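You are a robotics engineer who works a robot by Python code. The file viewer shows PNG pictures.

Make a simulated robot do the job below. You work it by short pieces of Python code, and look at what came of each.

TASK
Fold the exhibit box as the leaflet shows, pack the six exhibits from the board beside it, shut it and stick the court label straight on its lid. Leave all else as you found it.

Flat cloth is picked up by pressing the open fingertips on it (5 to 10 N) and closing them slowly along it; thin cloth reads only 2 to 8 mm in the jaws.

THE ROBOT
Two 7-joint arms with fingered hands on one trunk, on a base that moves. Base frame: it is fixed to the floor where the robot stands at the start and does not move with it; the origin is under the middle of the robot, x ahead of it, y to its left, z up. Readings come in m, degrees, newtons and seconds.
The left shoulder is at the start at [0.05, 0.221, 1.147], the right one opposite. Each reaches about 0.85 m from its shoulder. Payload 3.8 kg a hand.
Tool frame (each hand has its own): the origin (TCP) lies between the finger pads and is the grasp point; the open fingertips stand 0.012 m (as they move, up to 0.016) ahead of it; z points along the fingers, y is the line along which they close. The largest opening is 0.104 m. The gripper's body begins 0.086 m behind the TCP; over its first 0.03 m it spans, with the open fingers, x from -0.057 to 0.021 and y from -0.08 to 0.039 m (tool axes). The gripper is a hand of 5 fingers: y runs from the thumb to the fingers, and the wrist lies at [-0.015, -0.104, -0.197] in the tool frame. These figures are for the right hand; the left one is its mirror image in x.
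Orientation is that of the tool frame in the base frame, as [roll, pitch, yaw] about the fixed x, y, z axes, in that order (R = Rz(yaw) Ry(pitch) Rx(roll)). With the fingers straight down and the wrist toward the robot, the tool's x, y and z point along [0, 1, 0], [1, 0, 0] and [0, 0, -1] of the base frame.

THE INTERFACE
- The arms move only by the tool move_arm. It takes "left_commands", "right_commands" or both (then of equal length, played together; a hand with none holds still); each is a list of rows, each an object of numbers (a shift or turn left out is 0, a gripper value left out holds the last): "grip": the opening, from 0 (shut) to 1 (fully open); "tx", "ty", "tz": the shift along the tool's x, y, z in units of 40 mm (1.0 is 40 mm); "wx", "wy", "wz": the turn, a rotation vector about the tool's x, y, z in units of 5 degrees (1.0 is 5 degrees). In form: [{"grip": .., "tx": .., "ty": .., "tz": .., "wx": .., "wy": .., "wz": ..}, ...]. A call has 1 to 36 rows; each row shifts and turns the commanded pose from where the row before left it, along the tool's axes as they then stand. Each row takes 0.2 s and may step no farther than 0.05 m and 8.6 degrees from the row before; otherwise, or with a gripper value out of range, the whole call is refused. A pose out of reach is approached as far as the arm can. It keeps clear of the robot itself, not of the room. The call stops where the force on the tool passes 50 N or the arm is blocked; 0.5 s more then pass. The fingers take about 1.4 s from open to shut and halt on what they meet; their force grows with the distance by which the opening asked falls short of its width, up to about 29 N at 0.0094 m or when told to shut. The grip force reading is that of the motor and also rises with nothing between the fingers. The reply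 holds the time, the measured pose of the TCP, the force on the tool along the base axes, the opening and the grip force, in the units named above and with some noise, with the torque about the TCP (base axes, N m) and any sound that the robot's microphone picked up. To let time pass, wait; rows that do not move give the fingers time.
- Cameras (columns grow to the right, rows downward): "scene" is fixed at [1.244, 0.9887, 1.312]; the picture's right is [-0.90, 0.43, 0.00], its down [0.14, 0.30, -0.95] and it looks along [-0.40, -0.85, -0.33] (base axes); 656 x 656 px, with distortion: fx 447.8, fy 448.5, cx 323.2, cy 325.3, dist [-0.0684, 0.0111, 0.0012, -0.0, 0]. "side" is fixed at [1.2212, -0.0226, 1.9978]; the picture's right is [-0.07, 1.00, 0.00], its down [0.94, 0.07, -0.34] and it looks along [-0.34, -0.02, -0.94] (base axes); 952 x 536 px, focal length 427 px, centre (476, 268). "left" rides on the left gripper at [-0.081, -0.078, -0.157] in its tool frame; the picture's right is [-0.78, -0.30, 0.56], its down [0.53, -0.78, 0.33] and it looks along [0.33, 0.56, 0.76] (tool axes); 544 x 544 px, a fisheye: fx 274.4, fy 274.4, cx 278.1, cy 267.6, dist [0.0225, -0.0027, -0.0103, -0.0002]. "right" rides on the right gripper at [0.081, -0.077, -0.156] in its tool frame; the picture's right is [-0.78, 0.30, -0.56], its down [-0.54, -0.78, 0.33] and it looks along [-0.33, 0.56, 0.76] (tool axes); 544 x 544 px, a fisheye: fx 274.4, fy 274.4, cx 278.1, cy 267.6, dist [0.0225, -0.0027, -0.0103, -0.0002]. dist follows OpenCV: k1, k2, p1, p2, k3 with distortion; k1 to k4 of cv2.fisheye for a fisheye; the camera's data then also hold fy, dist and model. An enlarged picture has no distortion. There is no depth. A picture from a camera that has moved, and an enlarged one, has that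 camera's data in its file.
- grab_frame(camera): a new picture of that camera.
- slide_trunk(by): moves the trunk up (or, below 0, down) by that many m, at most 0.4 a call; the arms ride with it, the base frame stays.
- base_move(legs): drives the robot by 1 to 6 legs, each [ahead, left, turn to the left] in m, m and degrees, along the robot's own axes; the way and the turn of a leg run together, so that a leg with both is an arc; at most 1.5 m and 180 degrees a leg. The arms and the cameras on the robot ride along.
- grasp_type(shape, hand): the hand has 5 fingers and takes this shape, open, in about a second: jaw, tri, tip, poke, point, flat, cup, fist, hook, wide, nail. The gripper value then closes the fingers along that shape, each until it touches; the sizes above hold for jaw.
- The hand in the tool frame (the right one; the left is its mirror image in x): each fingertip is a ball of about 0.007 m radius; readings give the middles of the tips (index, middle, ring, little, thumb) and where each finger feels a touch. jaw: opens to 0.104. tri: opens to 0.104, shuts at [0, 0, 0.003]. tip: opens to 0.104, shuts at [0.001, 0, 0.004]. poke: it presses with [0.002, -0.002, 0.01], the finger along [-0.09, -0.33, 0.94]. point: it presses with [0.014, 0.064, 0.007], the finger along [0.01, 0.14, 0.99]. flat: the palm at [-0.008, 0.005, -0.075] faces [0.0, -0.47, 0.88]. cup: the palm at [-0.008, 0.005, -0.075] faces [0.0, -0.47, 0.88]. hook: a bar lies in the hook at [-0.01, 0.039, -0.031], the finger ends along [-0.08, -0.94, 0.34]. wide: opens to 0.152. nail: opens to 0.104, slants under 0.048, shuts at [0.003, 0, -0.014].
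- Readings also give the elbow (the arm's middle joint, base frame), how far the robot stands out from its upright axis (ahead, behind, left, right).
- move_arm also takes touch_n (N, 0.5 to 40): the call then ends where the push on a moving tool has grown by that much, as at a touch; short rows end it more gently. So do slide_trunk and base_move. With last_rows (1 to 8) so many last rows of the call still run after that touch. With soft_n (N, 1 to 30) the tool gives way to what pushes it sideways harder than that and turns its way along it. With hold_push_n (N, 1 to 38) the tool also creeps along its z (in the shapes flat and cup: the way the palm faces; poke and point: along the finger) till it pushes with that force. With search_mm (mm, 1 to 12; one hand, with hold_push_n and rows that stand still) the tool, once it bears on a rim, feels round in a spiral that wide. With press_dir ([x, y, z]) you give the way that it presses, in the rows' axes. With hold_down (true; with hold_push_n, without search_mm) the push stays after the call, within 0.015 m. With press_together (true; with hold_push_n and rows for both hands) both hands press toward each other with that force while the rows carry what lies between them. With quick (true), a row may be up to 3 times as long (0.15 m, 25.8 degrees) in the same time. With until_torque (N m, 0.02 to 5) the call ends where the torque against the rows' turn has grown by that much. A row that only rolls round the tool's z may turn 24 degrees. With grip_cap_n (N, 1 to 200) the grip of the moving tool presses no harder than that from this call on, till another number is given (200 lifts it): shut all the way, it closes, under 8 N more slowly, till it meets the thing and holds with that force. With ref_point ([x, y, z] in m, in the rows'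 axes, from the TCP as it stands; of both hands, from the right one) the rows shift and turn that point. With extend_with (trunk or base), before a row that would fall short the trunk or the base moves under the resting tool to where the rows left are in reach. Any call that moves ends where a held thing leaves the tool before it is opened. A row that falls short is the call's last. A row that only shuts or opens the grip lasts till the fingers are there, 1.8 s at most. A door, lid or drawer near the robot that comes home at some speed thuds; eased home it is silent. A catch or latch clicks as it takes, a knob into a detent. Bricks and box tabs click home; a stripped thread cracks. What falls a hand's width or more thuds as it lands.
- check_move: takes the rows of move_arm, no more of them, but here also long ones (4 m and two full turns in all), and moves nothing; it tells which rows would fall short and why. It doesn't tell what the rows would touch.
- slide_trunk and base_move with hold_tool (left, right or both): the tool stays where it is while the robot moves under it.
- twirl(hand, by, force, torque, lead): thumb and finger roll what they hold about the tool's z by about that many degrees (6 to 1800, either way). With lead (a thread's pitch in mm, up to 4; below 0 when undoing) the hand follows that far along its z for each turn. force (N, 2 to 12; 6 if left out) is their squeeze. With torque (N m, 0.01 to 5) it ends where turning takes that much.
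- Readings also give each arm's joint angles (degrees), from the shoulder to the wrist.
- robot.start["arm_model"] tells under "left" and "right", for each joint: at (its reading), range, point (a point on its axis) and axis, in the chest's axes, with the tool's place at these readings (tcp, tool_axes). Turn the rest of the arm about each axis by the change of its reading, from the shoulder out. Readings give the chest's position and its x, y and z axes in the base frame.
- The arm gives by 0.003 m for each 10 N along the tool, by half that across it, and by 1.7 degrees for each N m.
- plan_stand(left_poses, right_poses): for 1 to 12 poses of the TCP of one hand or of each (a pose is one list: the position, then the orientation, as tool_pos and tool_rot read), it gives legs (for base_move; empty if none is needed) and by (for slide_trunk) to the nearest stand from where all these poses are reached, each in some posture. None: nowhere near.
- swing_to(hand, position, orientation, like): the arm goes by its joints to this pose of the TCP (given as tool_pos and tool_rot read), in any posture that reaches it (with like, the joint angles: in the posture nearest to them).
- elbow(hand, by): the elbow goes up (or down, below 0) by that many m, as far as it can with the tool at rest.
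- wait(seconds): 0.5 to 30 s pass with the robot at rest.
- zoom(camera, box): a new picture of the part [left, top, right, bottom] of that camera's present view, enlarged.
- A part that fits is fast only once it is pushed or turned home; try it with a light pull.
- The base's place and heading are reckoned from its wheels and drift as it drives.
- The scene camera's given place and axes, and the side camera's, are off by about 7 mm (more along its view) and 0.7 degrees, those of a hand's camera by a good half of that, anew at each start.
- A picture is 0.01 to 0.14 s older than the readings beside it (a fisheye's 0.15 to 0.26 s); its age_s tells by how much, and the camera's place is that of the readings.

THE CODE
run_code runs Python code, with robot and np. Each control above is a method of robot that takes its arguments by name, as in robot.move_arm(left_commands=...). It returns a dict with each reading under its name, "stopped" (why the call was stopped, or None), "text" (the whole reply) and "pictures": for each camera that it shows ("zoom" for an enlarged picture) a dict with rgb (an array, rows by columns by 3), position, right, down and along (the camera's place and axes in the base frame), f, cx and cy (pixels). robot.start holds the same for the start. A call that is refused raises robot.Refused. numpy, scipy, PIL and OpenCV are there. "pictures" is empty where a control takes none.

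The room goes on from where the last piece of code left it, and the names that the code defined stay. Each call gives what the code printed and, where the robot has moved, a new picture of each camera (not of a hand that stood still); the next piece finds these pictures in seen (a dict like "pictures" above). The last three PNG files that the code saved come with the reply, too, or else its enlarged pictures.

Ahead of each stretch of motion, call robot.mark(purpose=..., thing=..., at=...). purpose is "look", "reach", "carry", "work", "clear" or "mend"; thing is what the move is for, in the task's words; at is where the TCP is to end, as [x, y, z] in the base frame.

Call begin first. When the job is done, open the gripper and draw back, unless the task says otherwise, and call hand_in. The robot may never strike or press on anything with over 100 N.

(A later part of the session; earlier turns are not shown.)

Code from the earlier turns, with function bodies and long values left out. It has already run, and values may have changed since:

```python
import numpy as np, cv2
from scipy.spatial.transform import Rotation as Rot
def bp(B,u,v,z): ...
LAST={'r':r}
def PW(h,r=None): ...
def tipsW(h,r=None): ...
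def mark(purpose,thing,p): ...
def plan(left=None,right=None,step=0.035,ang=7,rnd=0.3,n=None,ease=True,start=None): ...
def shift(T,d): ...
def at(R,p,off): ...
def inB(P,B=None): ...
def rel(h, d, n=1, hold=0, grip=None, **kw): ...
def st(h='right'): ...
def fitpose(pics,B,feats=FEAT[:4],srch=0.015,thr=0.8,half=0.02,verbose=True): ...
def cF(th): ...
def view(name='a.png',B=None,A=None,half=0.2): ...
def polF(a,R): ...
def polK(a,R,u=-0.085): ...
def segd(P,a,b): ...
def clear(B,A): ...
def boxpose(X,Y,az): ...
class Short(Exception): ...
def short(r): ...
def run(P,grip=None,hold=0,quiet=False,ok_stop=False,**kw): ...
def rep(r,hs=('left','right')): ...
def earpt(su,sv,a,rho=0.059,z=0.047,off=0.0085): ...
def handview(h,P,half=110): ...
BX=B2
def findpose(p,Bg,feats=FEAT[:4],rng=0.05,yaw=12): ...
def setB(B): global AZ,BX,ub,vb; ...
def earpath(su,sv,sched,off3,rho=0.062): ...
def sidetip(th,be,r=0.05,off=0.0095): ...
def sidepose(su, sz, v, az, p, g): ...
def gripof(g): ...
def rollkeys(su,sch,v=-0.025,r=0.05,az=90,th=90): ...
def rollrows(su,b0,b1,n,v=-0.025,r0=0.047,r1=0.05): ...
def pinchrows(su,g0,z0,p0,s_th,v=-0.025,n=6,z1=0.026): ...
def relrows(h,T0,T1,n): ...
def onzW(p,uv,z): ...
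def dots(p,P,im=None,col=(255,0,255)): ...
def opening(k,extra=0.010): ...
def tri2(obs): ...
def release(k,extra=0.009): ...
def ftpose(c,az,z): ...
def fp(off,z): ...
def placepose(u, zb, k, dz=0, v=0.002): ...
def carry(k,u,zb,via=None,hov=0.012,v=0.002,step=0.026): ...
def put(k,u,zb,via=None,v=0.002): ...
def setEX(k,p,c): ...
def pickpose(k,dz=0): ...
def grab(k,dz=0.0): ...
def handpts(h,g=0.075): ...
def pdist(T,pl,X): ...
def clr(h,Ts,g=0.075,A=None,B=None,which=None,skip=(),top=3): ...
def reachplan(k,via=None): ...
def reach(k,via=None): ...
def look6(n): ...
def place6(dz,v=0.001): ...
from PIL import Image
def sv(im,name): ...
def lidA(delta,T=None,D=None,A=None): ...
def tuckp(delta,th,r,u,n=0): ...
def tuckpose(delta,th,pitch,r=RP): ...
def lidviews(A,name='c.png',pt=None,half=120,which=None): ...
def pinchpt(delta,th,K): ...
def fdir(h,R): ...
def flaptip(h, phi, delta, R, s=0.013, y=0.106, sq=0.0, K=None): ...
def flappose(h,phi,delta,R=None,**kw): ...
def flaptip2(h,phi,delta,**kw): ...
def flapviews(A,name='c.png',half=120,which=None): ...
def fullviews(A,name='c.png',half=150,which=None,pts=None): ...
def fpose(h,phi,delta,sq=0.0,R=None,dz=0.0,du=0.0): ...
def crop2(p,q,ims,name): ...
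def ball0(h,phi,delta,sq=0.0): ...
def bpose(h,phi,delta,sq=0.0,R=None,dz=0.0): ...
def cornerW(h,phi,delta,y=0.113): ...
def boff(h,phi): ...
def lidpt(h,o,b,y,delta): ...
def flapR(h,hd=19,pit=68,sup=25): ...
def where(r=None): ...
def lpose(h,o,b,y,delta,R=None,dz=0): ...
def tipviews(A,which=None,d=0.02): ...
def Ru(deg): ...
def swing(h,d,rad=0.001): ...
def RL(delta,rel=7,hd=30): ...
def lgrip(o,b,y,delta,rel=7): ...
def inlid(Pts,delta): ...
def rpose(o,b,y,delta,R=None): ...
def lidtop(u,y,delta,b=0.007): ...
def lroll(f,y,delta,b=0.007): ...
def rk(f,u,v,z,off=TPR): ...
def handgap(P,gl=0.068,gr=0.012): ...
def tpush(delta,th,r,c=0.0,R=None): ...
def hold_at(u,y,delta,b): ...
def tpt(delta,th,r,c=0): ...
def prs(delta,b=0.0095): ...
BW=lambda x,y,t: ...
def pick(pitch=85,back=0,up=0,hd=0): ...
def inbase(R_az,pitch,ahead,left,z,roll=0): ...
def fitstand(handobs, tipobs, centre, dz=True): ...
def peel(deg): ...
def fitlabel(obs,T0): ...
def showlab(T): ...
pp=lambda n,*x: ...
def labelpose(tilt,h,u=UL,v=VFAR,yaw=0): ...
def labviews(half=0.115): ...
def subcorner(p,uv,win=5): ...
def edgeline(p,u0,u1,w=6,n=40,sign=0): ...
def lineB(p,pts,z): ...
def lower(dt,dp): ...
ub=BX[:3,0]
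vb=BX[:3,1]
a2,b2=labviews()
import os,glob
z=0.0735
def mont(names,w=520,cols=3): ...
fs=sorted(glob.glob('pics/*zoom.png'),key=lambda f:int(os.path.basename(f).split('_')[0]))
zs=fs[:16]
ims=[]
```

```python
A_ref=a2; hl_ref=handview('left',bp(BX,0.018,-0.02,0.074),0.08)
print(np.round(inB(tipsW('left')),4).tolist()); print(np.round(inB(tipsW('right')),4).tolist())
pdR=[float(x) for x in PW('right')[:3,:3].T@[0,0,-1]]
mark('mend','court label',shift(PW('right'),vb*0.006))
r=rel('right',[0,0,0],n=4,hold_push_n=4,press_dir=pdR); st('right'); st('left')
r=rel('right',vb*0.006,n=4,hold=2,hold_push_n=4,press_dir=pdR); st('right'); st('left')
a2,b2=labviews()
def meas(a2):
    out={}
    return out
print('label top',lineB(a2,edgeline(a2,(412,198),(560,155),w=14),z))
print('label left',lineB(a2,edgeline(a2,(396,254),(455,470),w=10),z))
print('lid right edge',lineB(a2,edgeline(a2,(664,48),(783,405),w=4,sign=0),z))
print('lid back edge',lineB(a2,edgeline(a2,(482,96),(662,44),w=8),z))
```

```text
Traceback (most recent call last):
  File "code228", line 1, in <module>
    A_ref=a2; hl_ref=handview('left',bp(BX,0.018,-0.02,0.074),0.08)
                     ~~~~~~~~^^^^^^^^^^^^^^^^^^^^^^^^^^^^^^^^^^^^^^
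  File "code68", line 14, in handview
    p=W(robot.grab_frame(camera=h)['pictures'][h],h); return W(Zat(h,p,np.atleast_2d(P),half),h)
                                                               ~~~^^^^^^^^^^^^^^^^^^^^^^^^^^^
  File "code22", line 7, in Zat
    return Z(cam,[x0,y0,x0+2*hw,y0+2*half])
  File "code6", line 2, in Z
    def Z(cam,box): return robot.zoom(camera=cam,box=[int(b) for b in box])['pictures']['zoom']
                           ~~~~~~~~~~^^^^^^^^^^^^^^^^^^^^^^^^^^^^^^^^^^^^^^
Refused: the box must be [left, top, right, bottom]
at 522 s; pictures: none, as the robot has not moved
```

```python
A_ref=a2; hl_ref=handview('left',bp(BX,0.018,-0.02,0.074),100)
print(np.round(inB(tipsW('left')),4).tolist()); print(np.round(inB(tipsW('right')),4).tolist())
pdR=[float(x) for x in PW('right')[:3,:3].T@[0,0,-1]]
mark('mend','court label',shift(PW('right'),vb*0.006))
r=rel('right',[0,0,0],n=4,hold_push_n=4,press_dir=pdR); st('right'); st('left')
r=rel('right',vb*0.006,n=4,hold=2,hold_push_n=4,press_dir=pdR); st('right'); st('left')
a2,b2=labviews()
print('label top',lineB(a2,edgeline(a2,(412,198),(560,155),w=14),z))
print('label left',lineB(a2,edgeline(a2,(396,254),(455,470),w=10),z))
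print('lid right edge',lineB(a2,edgeline(a2,(664,48),(783,405),w=4,sign=0),z))
print('lid back edge',lineB(a2,edgeline(a2,(482,96),(662,44),w=8),z))
```

```text
[[0.005, 0.0397, 0.0832], [-0.0007, 0.0576, 0.0818], [-0.0092, 0.0717, 0.0851], [-0.0163, 0.0844, 0.0978], [0.0108, 0.0528, 0.0894]]
[[0.0087, -0.0227, 0.0817], [0.0271, -0.0239, 0.0805], [0.0482, -0.0666, 0.1265], [0.0605, -0.0696, 0.1321], [0.0181, -0.0285, 0.0822]]
t 523.6 stopped:  {'left_mean force': [1.66, -3.17, 8.3], 'left_still pressing with': 8, 'right_mean force': [0.08, -0.86, 5.8]}
  right [ 0.06   -0.3571  0.9327] az,roll,pitch [12.1 -0.2 33. ] F [0.7 0.3 2.9] gap 0.0001 gf 11.0 q [ 28.  13. -38. 116. -18. -67.  39.]
   tips [[0.0097, -0.0237, 0.0813], [0.0184, -0.0285, 0.0824]] [0.009, 0.0072, 0.0049] Fbox [-0.2  0.7  2.9] touch None
   tips [[0.0052, 0.0398, 0.0832], [0.0109, 0.0529, 0.0894]] [-0.0061, -0.0024, 0.001] Fbox [-3.3 -0.4  7.6] touch None
t 525.3 stopped:  {'left_mean force': [1.09, -3.16, 7.68], 'left_still pressing with': 8, 'right_mean force': [1.32, 0.6, 3.98]}
  right [ 0.0673 -0.3583  0.9328] az,roll,pitch [12.1 -0.2 33. ] F [-0.8  0.3  4.6] gap 0.0001 gf 5.9 q [ 28.  12. -38. 115. -18. -66.  39.]
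   tips [[0.0109, -0.0161, 0.0809], [0.0203, -0.0214, 0.0822]] [0.0097, 0.0075, 0.0056] Fbox [-0.4 -0.7  4.6] touch None
   tips [[0.0052, 0.0398, 0.0833], [0.0109, 0.0529, 0.0895]] [-0.0061, -0.0024, 0.001] Fbox [-3.5 -0.5  8.4] touch None
label top (array([0.0267, 0.0356]), -3.24)
label left (array([-0.0219, -0.0252]), -3.31)
lid right edge (array([ 0.1104, -0.0111]), -1.93)
lid back edge (array([0.0728, 0.0703]), -1.93)
at 525 s; pictures: scene, right, side, 1068_zoom.png, 1071_zoom.png, 1072_zoom.png
```

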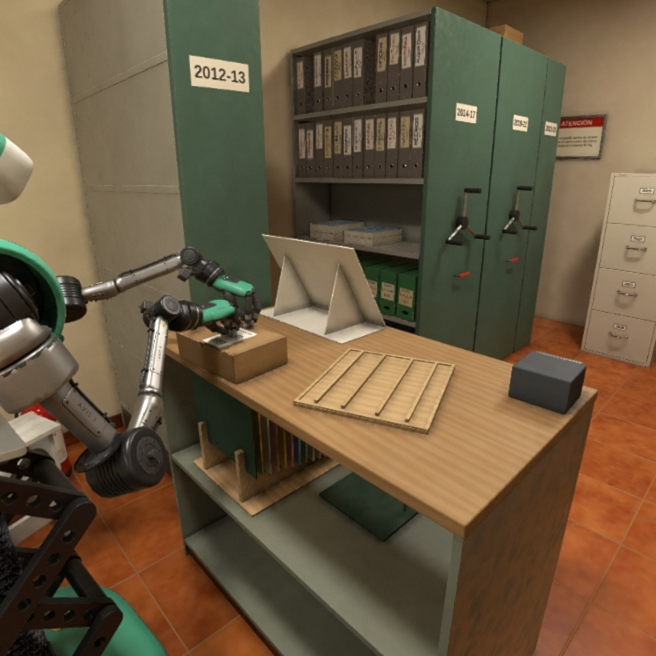

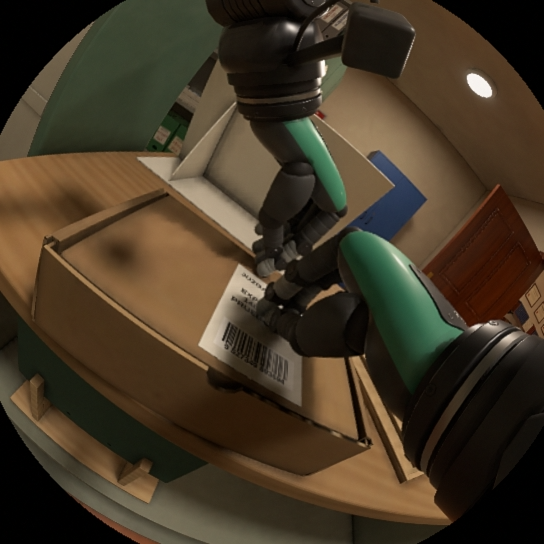

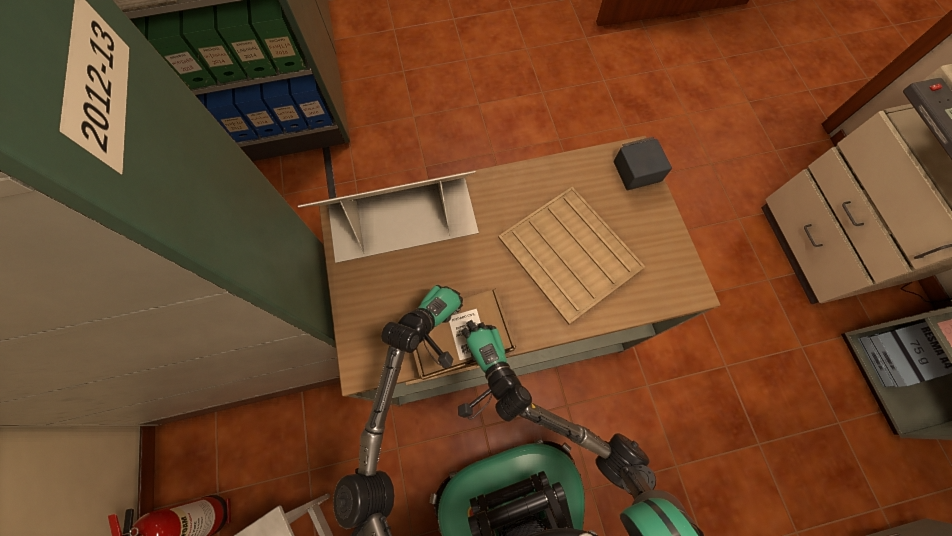

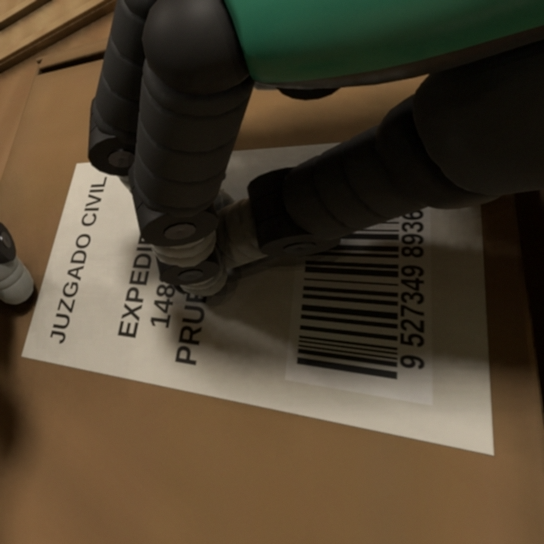

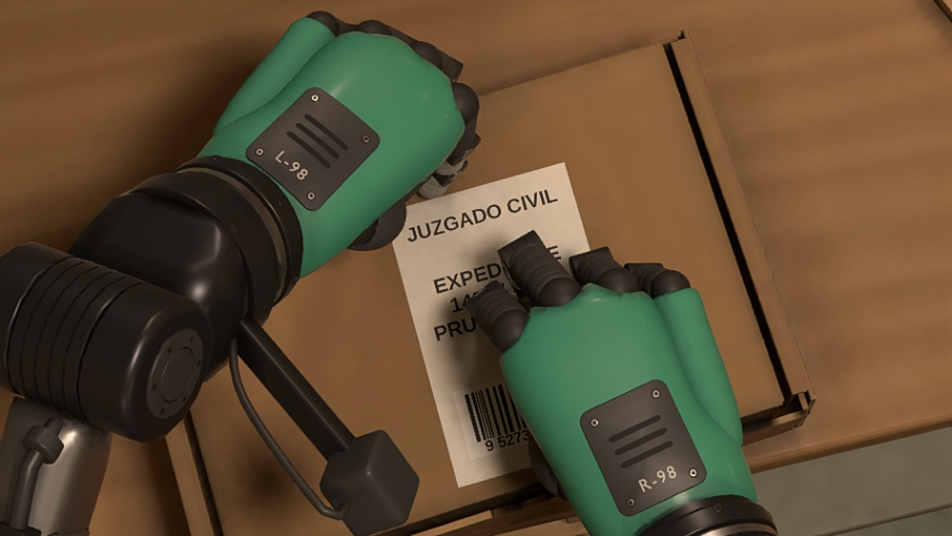

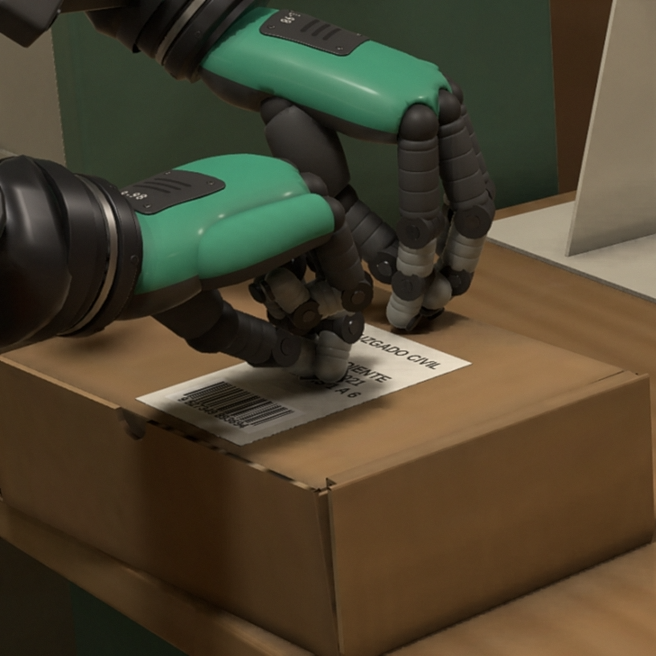

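```python
RR=PW('right')[:3,:3]; PK=[0.002,-0.002,0.01]
T1=at(RR,bp(BX,0.021,-0.026,0.0745+0.02),PK)
mark('mend','court label',T1)
P=plan(right=[shift(PW('right'),[0,0,0.012]),T1],step=0.012); run(P,grip_cap_n=200)
r=robot.grasp_type(shape='poke',hand='right'); LAST['r']=r; st('right'); print(np.round(inB(tipsW('right')),4).tolist()); print(r['right_fingertips'])
rel('right',[0,0,-0.028],n=6,touch_n=1.5); st('right'); print(np.round(inB(tipsW('right')),4).tolist())
a2,b2=labviews(); hl=handview('left',bp(BX,0.018,-0.02,0.074),100)
```

```text
t 527.0 stopped:  {'left_still pressing with': 8}
  right [ 0.0637 -0.3612  0.9508] az,roll,pitch [12.  -0.2 32.7] F [-0.2 -0.1 -0.3] gap 0.0001 gf 19.6 q [ 30.  12. -37. 117. -16. -69.  37.]
   tips [[0.022, -0.0218, 0.0985], [0.0148, -0.0494, 0.1334]] [0.0016, 0.005, 0.0046] Fbox [-0.1 -0.4 -0.2] touch None
[[0.022, -0.0218, 0.0985], [0.0361, -0.0542, 0.1337], [0.0518, -0.0583, 0.1379], [0.0669, -0.0608, 0.14], [0.0148, -0.0494, 0.1334]]
[[0.0016, 0.005, 0.0046], [-0.0091, -0.0043, -0.0432], [-0.0242, -0.0069, -0.0498], [-0.039, -0.0092, -0.0537], [0.0116, 0.0014, -0.0392]]
t 530.4 stopped: stopped in row 6 (right hand): the force on the tool changed by as much as was asked; the  {'left_still pressing with': 8, 'left_touch': [None, [0.009, 0.0064, 0.0022], None, None, None], 'right_touch': [[0.0024, -0.002, 0.0075], None, None, None, None]}
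  right [ 0.0628 -0.3604  0.932 ] az,roll,pitch [12.1 -0.1 32.7] F [ 0.  -0.7  1. ] gap 0.0001 gf 0.1 q [ 28.  12. -38. 116. -18. -66.  38.]
   tips [[0.0213, -0.0268, 0.079], [0.019, -0.0541, 0.1133]] [0.0016, 0.0011, 0.0028] Fbox [ 0.7 -0.   1. ] touch [[0.0024, -0.002, 0.0075], None, None, None, None]
[[0.0213, -0.0268, 0.079], [0.0349, -0.056, 0.1183], [0.0512, -0.0615, 0.1231], [0.0656, -0.0649, 0.1278], [0.019, -0.0541, 0.1133]]
at 530 s; pictures: scene, right, left, side, 1077_zoom.png, 1078_zoom.png, 1080_zoom.png
```

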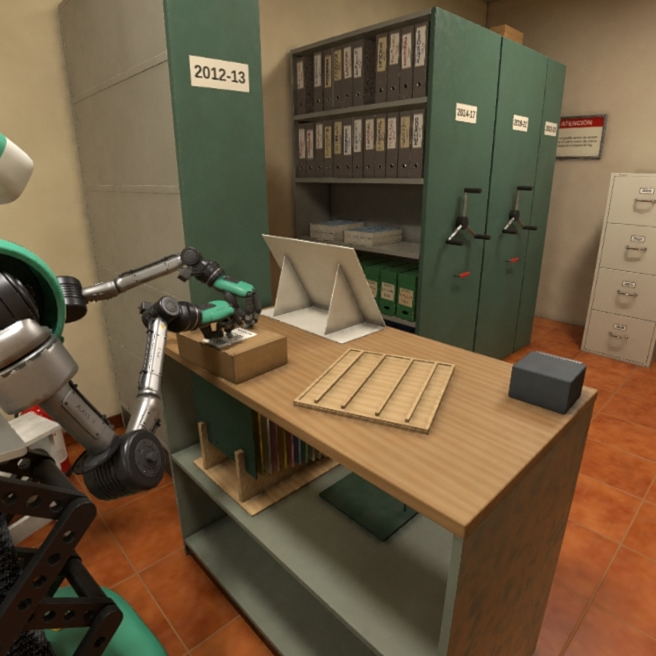

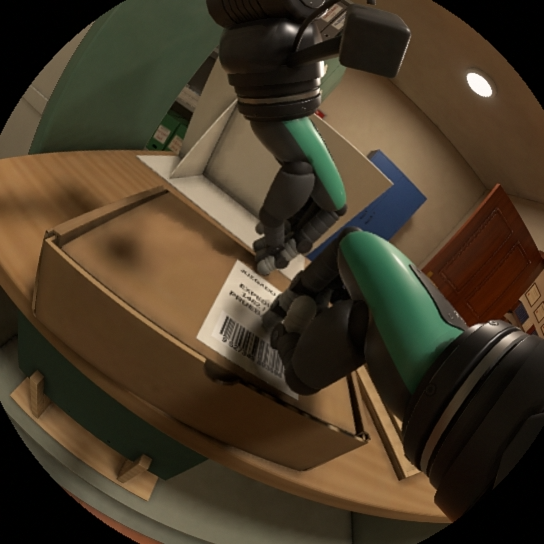

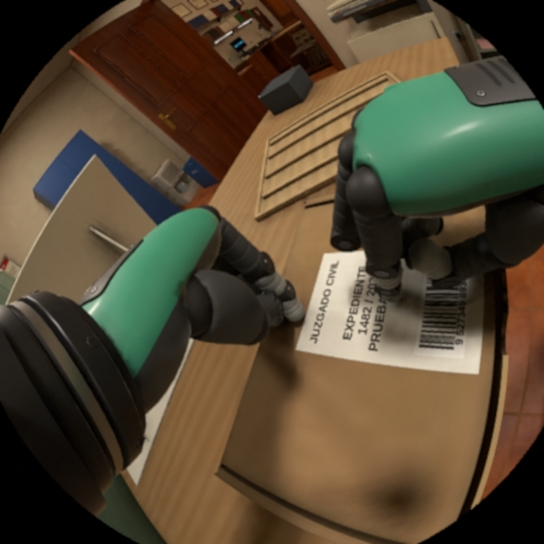

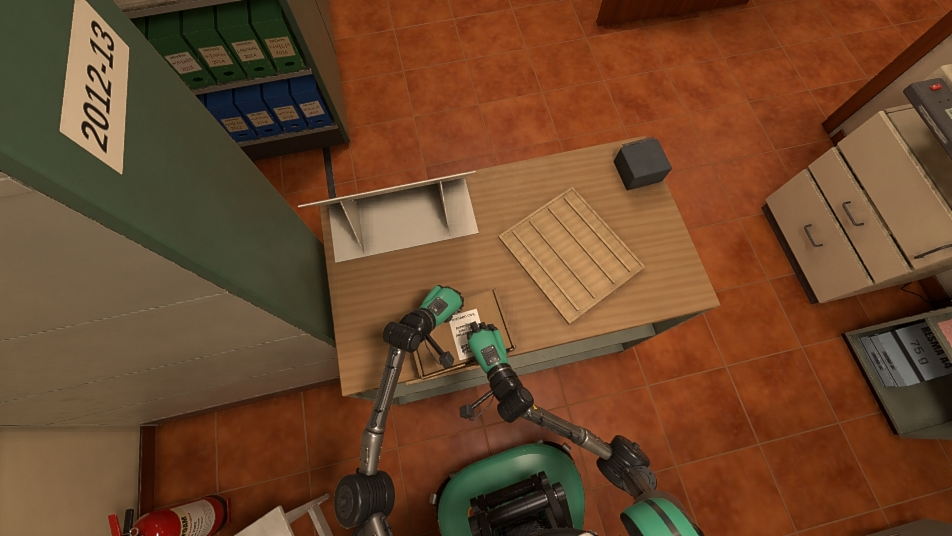

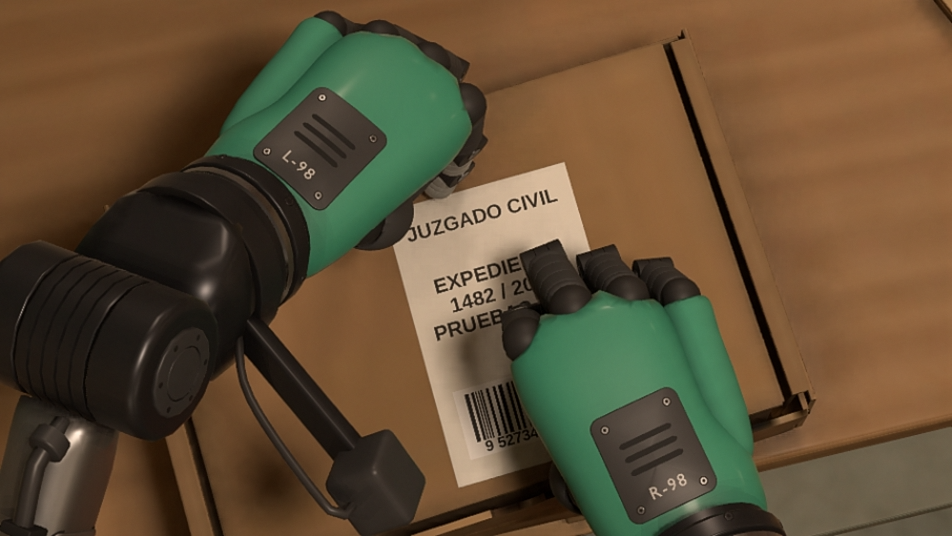

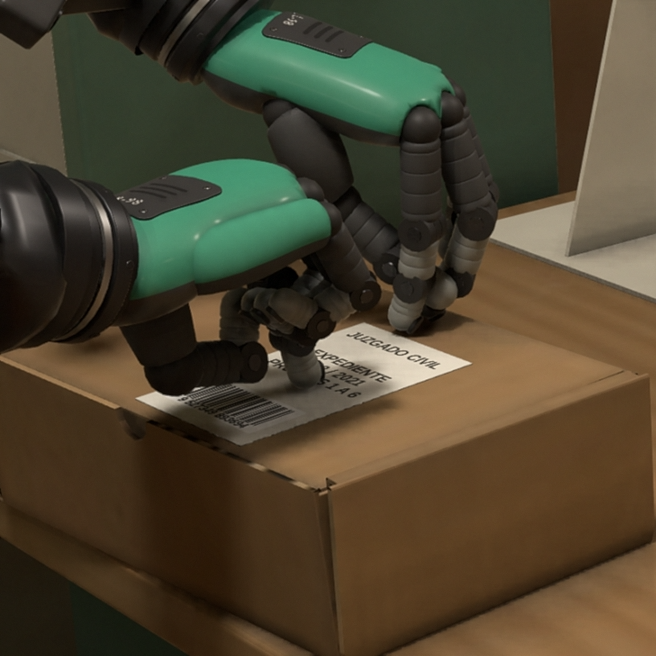

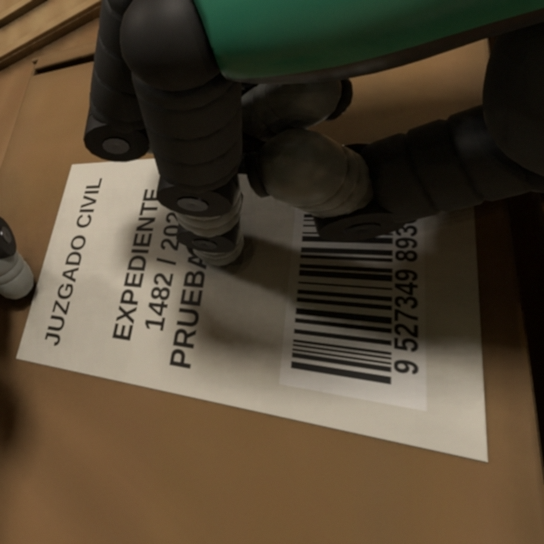

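```python
def meas():
    a2,b2=labviews()
    print('label top',lineB(a2,edgeline(a2,(450,187),(560,155),w=22),z),'left',lineB(a2,edgeline(a2,(398,264),(452,455),w=12),z))
    print('lid right',lineB(a2,edgeline(a2,(664,48),(783,405),w=4,sign=0),z),'back',lineB(a2,edgeline(a2,(502,90),(662,44),w=12),z))
    return a2,b2
def mF(h):
    r=LAST['r']; return np.round(BX[:3,:3].T@PW(h)[:3,:3]@Rot.from_euler('xyz',r[h+'_tool_rot'],degrees=True).as_matrix().T@np.array(r[h+'_mean force']),2)
pdR=[float(x) for x in PW('right')[:3,:3].T@[0,0,-1]]
mark('mend','court label',shift(PW('right'),vb*0.009))
r=rel('right',vb*0.009,n=6,hold=3,hold_push_n=4,press_dir=pdR); st('right'); st('left'); print(mF('right'),mF('left'))
a2,b2=meas()
```

```text
t 532.7 stopped:  {'left_mean force': [1.58, 1.65, 7.28], 'left_still pressing with': 8, 'left_touch': [None, [0.0086, 0.0058, 0.0024], None, None, None], 'right_mean force': [1.37, 0.46, 2.8], 'right_touch': [[0.0006, 0.0012, 0.0087], None, None, None, None]}
  right [ 0.0709 -0.3598  0.9307] az,roll,pitch [12.1 -0.1 32.8] F [-1.   0.3  3. ] gap 0.0001 gf 0.1 q [ 28.  12. -37. 114. -17. -65.  38.]
   tips [[0.0208, -0.0162, 0.0782], [0.0192, -0.046, 0.112]] [0.0021, 0.0035, 0.0038] Fbox [-0.4 -0.9  3. ] touch [[0.0006, 0.0012, 0.0087], None, None, None, None]
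   tips [[0.0057, 0.0391, 0.0816], [0.0123, 0.0531, 0.0903]] [-0.0057, -0.0039, 0.0012] Fbox [ 1.  -2.1  7.5] touch [None, [0.0086, 0.0058, 0.0024], None, None, None]
[-0.01 -1.45  2.8 ] [ 1.05 -2.03  7.28]
label top (array([0.0337, 0.0352]), -3.25) left (array([-0.0218, -0.0243]), -3.28)
lid right (array([ 0.1104, -0.0127]), -1.92) back (array([0.0776, 0.0703]), -1.91)
at 533 s; pictures: scene, right, side, 1083_zoom.png, 1084_zoom.png
```

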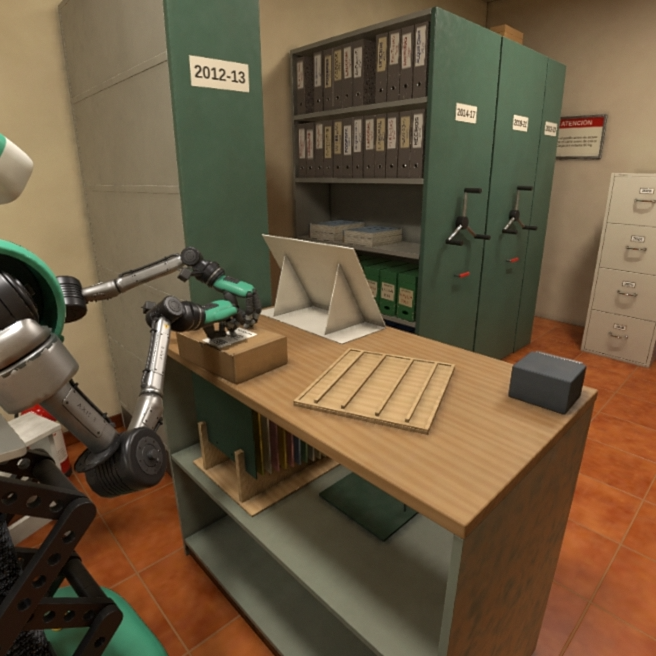

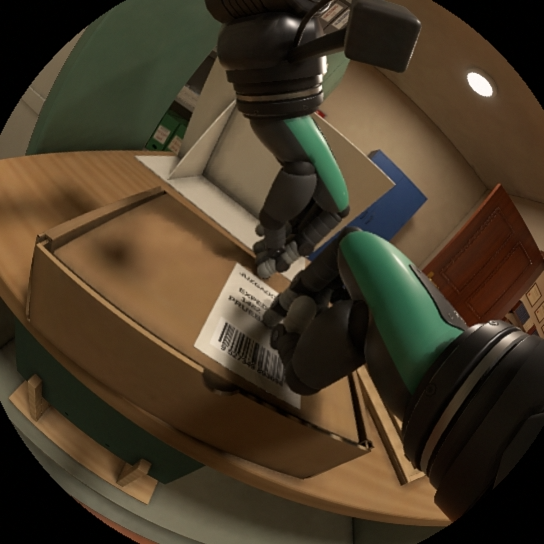

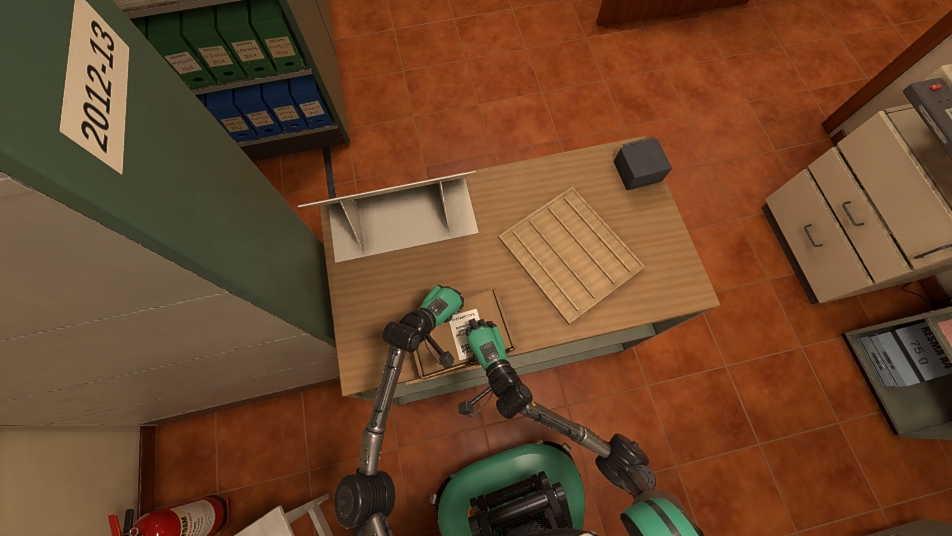

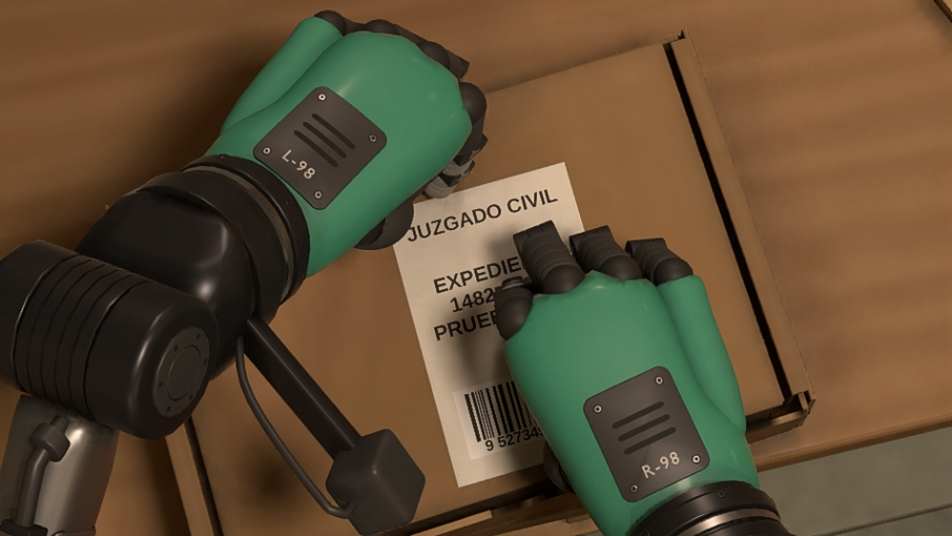

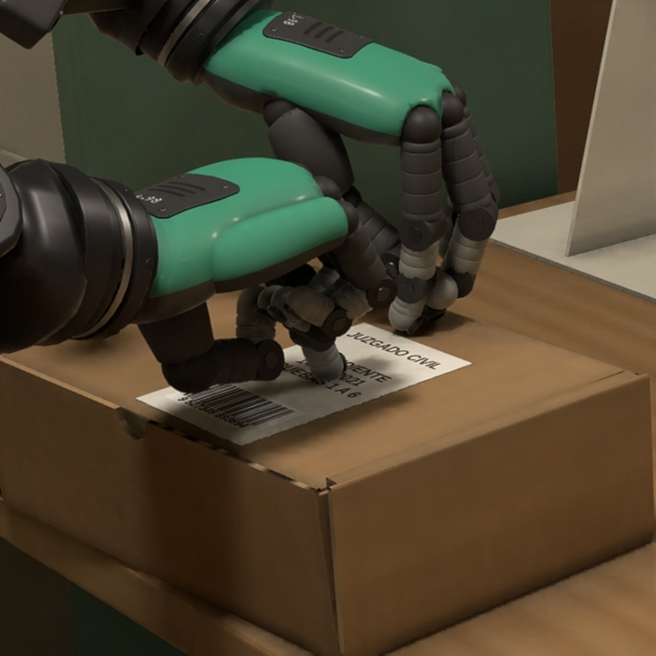

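```python
mark('work','court label',shift(PW('right'),vb*0.012))
r=rel('right',[0,0,0],n=8,hold_push_n=10,press_dir=pdR); st('right'); print(mF('right'),mF('left'))
for i in range(3):
    r=rel('right',vb*0.004,n=2,hold=2); print(np.round(inB(tipsW('right'))[0],4),r['right_fingertips'][0],mF('right'),mF('left'))
a2,b2=meas()
```

```text
t 534.8 stopped:  {'left_mean force': [0.69, 1.9, 8.02], 'left_still pressing with': 8, 'left_touch': [None, [0.0091, 0.005, 0.0021], None, None, None], 'right_mean force': [-0.69, -0.46, 8.71], 'right_touch': [[0.0022, -0.0013, 0.0071], None, None, None, None]}
  right [ 0.0728 -0.3602  0.931 ] az,roll,pitch [12.   0.  33.4] F [2.8 0.6 9.3] gap 0.0001 gf 0.1 q [ 28.  12. -37. 114. -18. -64.  38.]
   tips [[0.0223, -0.0166, 0.0777], [0.0199, -0.0445, 0.112]] [0.0014, 0.0011, 0.0032] Fbox [-0.3  2.8  9.3] touch [[0.0022, -0.0013, 0.0071], None, None, None, None]
[-0.21  0.8   8.71] [ 1.57 -1.27  8.02]
t 536.0 stopped:  {'left_mean force': [0.16, 1.58, 7.71], 'left_still pressing with': 8, 'left_touch': [None, [0.0083, 0.0063, 0.0022], None, None, None], 'right_mean force': [0.02, 0.61, 10.5], 'right_touch': [[0.0033, -0.0028, 0.0072], None, None, None, None]}
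  right [ 0.0773 -0.3597  0.9313] az,roll,pitch [12.2  0.2 33.3] F [ 0.5 -0.8 10.1] gap 0.0001 gf 0.0 q [ 29.  12. -37. 114. -18. -64.  38.]
[ 0.0222 -0.0142  0.0778] [0.0017, -0.0008, 0.0022] [ 0.57 -0.22 10.5 ] [ 1.44 -0.66  7.71]
t 537.3 stopped:  {'left_mean force': [-0.53, 1.38, 7.44], 'left_still pressing with': 8, 'left_touch': [None, [0.0094, 0.0059, 0.0024], None, None, None], 'right_mean force': [3.13, 2.22, 10.71], 'right_touch': [[0.0037, -0.0031, 0.0069], None, None, None, None]}
  right [ 0.0787 -0.3591  0.931 ] az,roll,pitch [12.2  0.3 33.3] F [-3.8 -0.8 10.3] gap 0.0001 gf 0.0 q [ 29.  12. -37. 113. -17. -64.  38.]
[ 0.0206 -0.0139  0.0774] [0.0029, -0.0017, 0.0018] [ 1.09 -3.68 10.71] [1.48 0.05 7.44]
t 538.2 stopped:  {'left_mean force': [0.13, 1.45, 7.16], 'left_still pressing with': 8, 'left_touch': [None, [0.0087, 0.0055, 0.0027], None, None, None], 'right_mean force': [4.19, 1.47, 9.22], 'right_touch': [[0.0014, 0.0002, 0.0082], None, None, None, None]}
  right [ 0.0818 -0.358   0.9296] az,roll,pitch [12.3  0.2 33.2] F [-3.5 -0.4 10. ] gap 0.0001 gf 0.0 q [ 30.  11. -37. 112. -17. -64.  38.]
[ 0.0206 -0.0065  0.0766] [0.0018, 0.0021, 0.0035] [ 0.03 -4.44  9.22] [ 1.33 -0.59  7.16]
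label top (array([0.0338, 0.0354]), -3.24) left (array([-0.0219, -0.0243]), -3.28)
lid right (array([ 0.1104, -0.0111]), -1.92) back (array([0.0777, 0.0704]), -1.94)
at 538 s; pictures: scene, right, side, 1090_zoom.png, 1091_zoom.png
```

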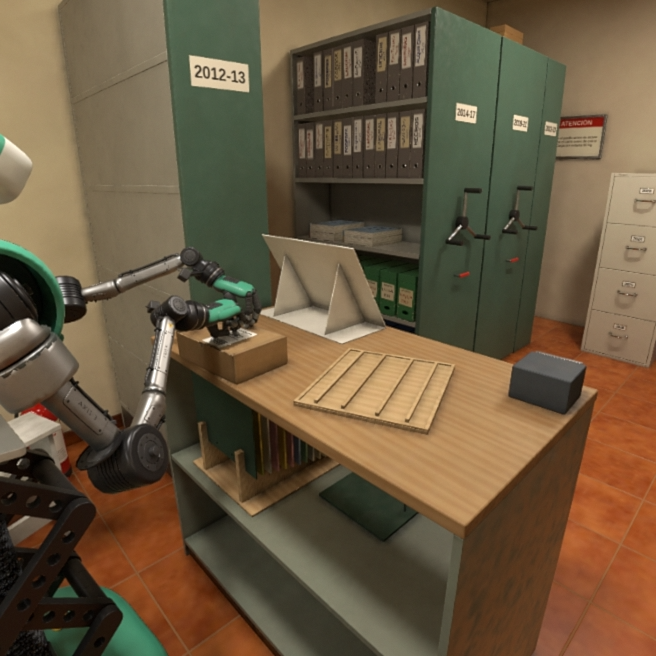

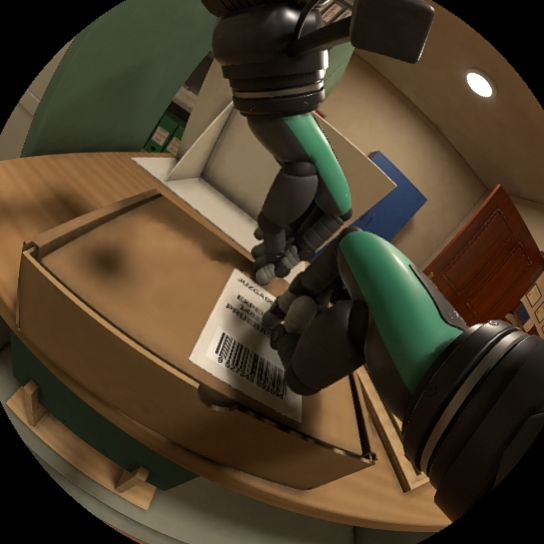

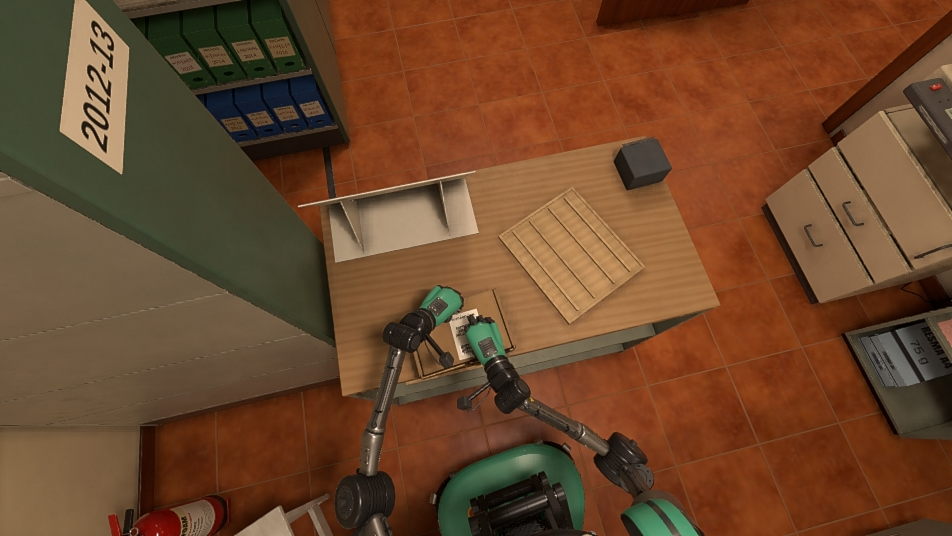

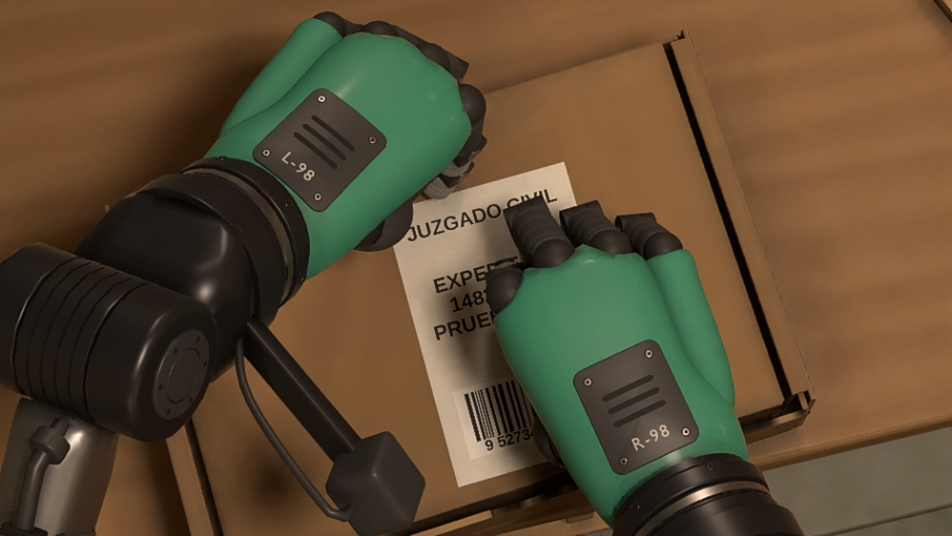

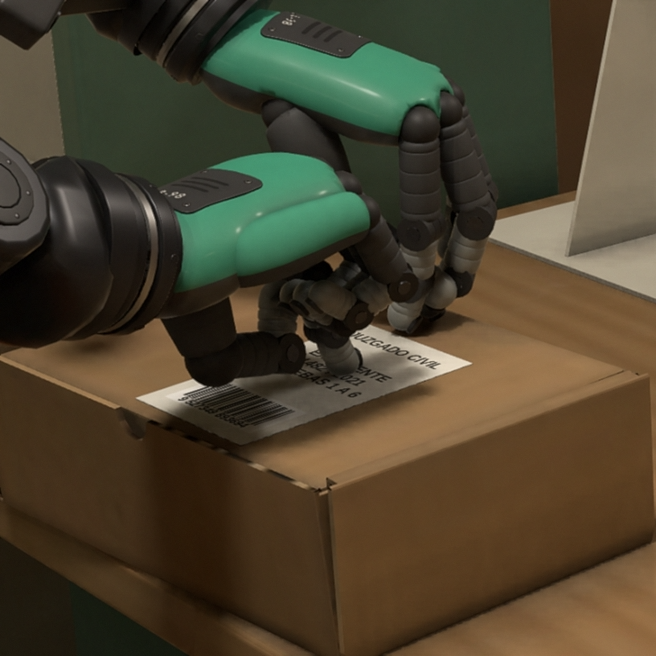

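```python
mark('work','court label',shift(PW('right'),-ub*0.012))
r=rel('right',-ub*0.002,n=4,hold=2,hold_push_n=6,press_dir=pdR); print(np.round(inB(tipsW('right'))[0],4),r['right_fingertips'][0],mF('right'),mF('left'))
for i in range(3):
    r=rel('right',-ub*0.004,n=3,hold=2); print(np.round(inB(tipsW('right'))[0],4),r['right_fingertips'][0],mF('right'),mF('left'))
a2,b2=meas()
```

```text
t 539.6 stopped:  {'left_mean force': [-0.02, 1.26, 7.65], 'left_still pressing with': 8, 'left_touch': [None, [0.0097, 0.0054, 0.0019], None, None, None], 'right_mean force': [2.43, 2.25, 6.6], 'right_touch': [[0.0031, 0.0012, 0.0079], None, None, None, None]}
  right [ 0.0834 -0.3567  0.9296] az,roll,pitch [12.1 -0.1 33.2] F [-1.9 -1.5  7.3] gap 0.0001 gf 0.0 q [ 30.  11. -37. 112. -17. -64.  38.]
[ 0.0187 -0.0023  0.0773] [0.0023, 0.0045, 0.0043] [ 1.34 -3.03  6.6 ] [ 1.2  -0.39  7.65]
t 540.7 stopped:  {'left_mean force': [0.82, 0.83, 8.51], 'left_still pressing with': 8, 'left_touch': [None, [0.0093, 0.0064, 0.0022], None, None, None], 'right_mean force': [0.02, 3.01, 6.27], 'right_touch': [[0.002, 0.0008, 0.0077], None, None, None, None]}
  right [ 0.0851 -0.3544  0.9303] az,roll,pitch [11.9 -0.1 33.2] F [-0.8 -3.3  6.3] gap 0.0001 gf 0.0 q [ 32.  13. -40. 111. -16. -65.  42.]
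[ 0.0178 -0.0011  0.077 ] [0.0012, 0.0033, 0.0046] [ 2.84 -0.99  6.27] [ 0.52 -1.04  8.51]
t 541.9 stopped:  {'left_mean force': [0.61, 1.33, 8.37], 'left_still pressing with': 8, 'left_touch': [None, [0.0088, 0.0054, 0.0028], None, None, None], 'right_mean force': [-0.96, 2.51, 6.01], 'right_touch': [[0.0023, 0.001, 0.0082], None, None, None, None]}
  right [ 0.0834 -0.3509  0.9281] az,roll,pitch [11.9 -0.1 33.2] F [ 1.3 -3.5  6. ] gap 0.0001 gf 0.0 q [ 32.  13. -40. 111. -17. -65.  42.]
[ 0.0142 -0.0024  0.0748] [0.0012, 0.0033, 0.0046] [2.69 0.1  6.01] [ 1.06 -1.01  8.37]
t 543.0 stopped:  {'left_mean force': [0.7, 1.65, 8.1], 'left_still pressing with': 8, 'left_touch': [None, [0.0086, 0.0049, 0.0009], None, None, None], 'right_mean force': [-0.59, 2.53, 6.01], 'right_touch': [[0.0016, 0.001, 0.0086], None, None, None, None]}
  right [ 0.0846 -0.3469  0.9307] az,roll,pitch [11.9 -0.1 33.2] F [ 0.8 -2.7  6.4] gap 0.0001 gf 0.1 q [ 33.  12. -40. 110. -17. -65.  42.]
[ 0.0103 -0.0008  0.0774] [0.0012, 0.0033, 0.0046] [ 2.58 -0.26  6.01] [ 1.33 -1.2   8.1 ]
label top (array([0.0338, 0.0355]), -3.19) left (array([-0.0219, -0.0243]), -3.24)
lid right (array([ 0.1103, -0.0127]), -1.91) back (array([0.0777, 0.0705]), -1.95)
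at 543 s; pictures: scene, right, side, 1097_zoom.png, 1098_zoom.png
```

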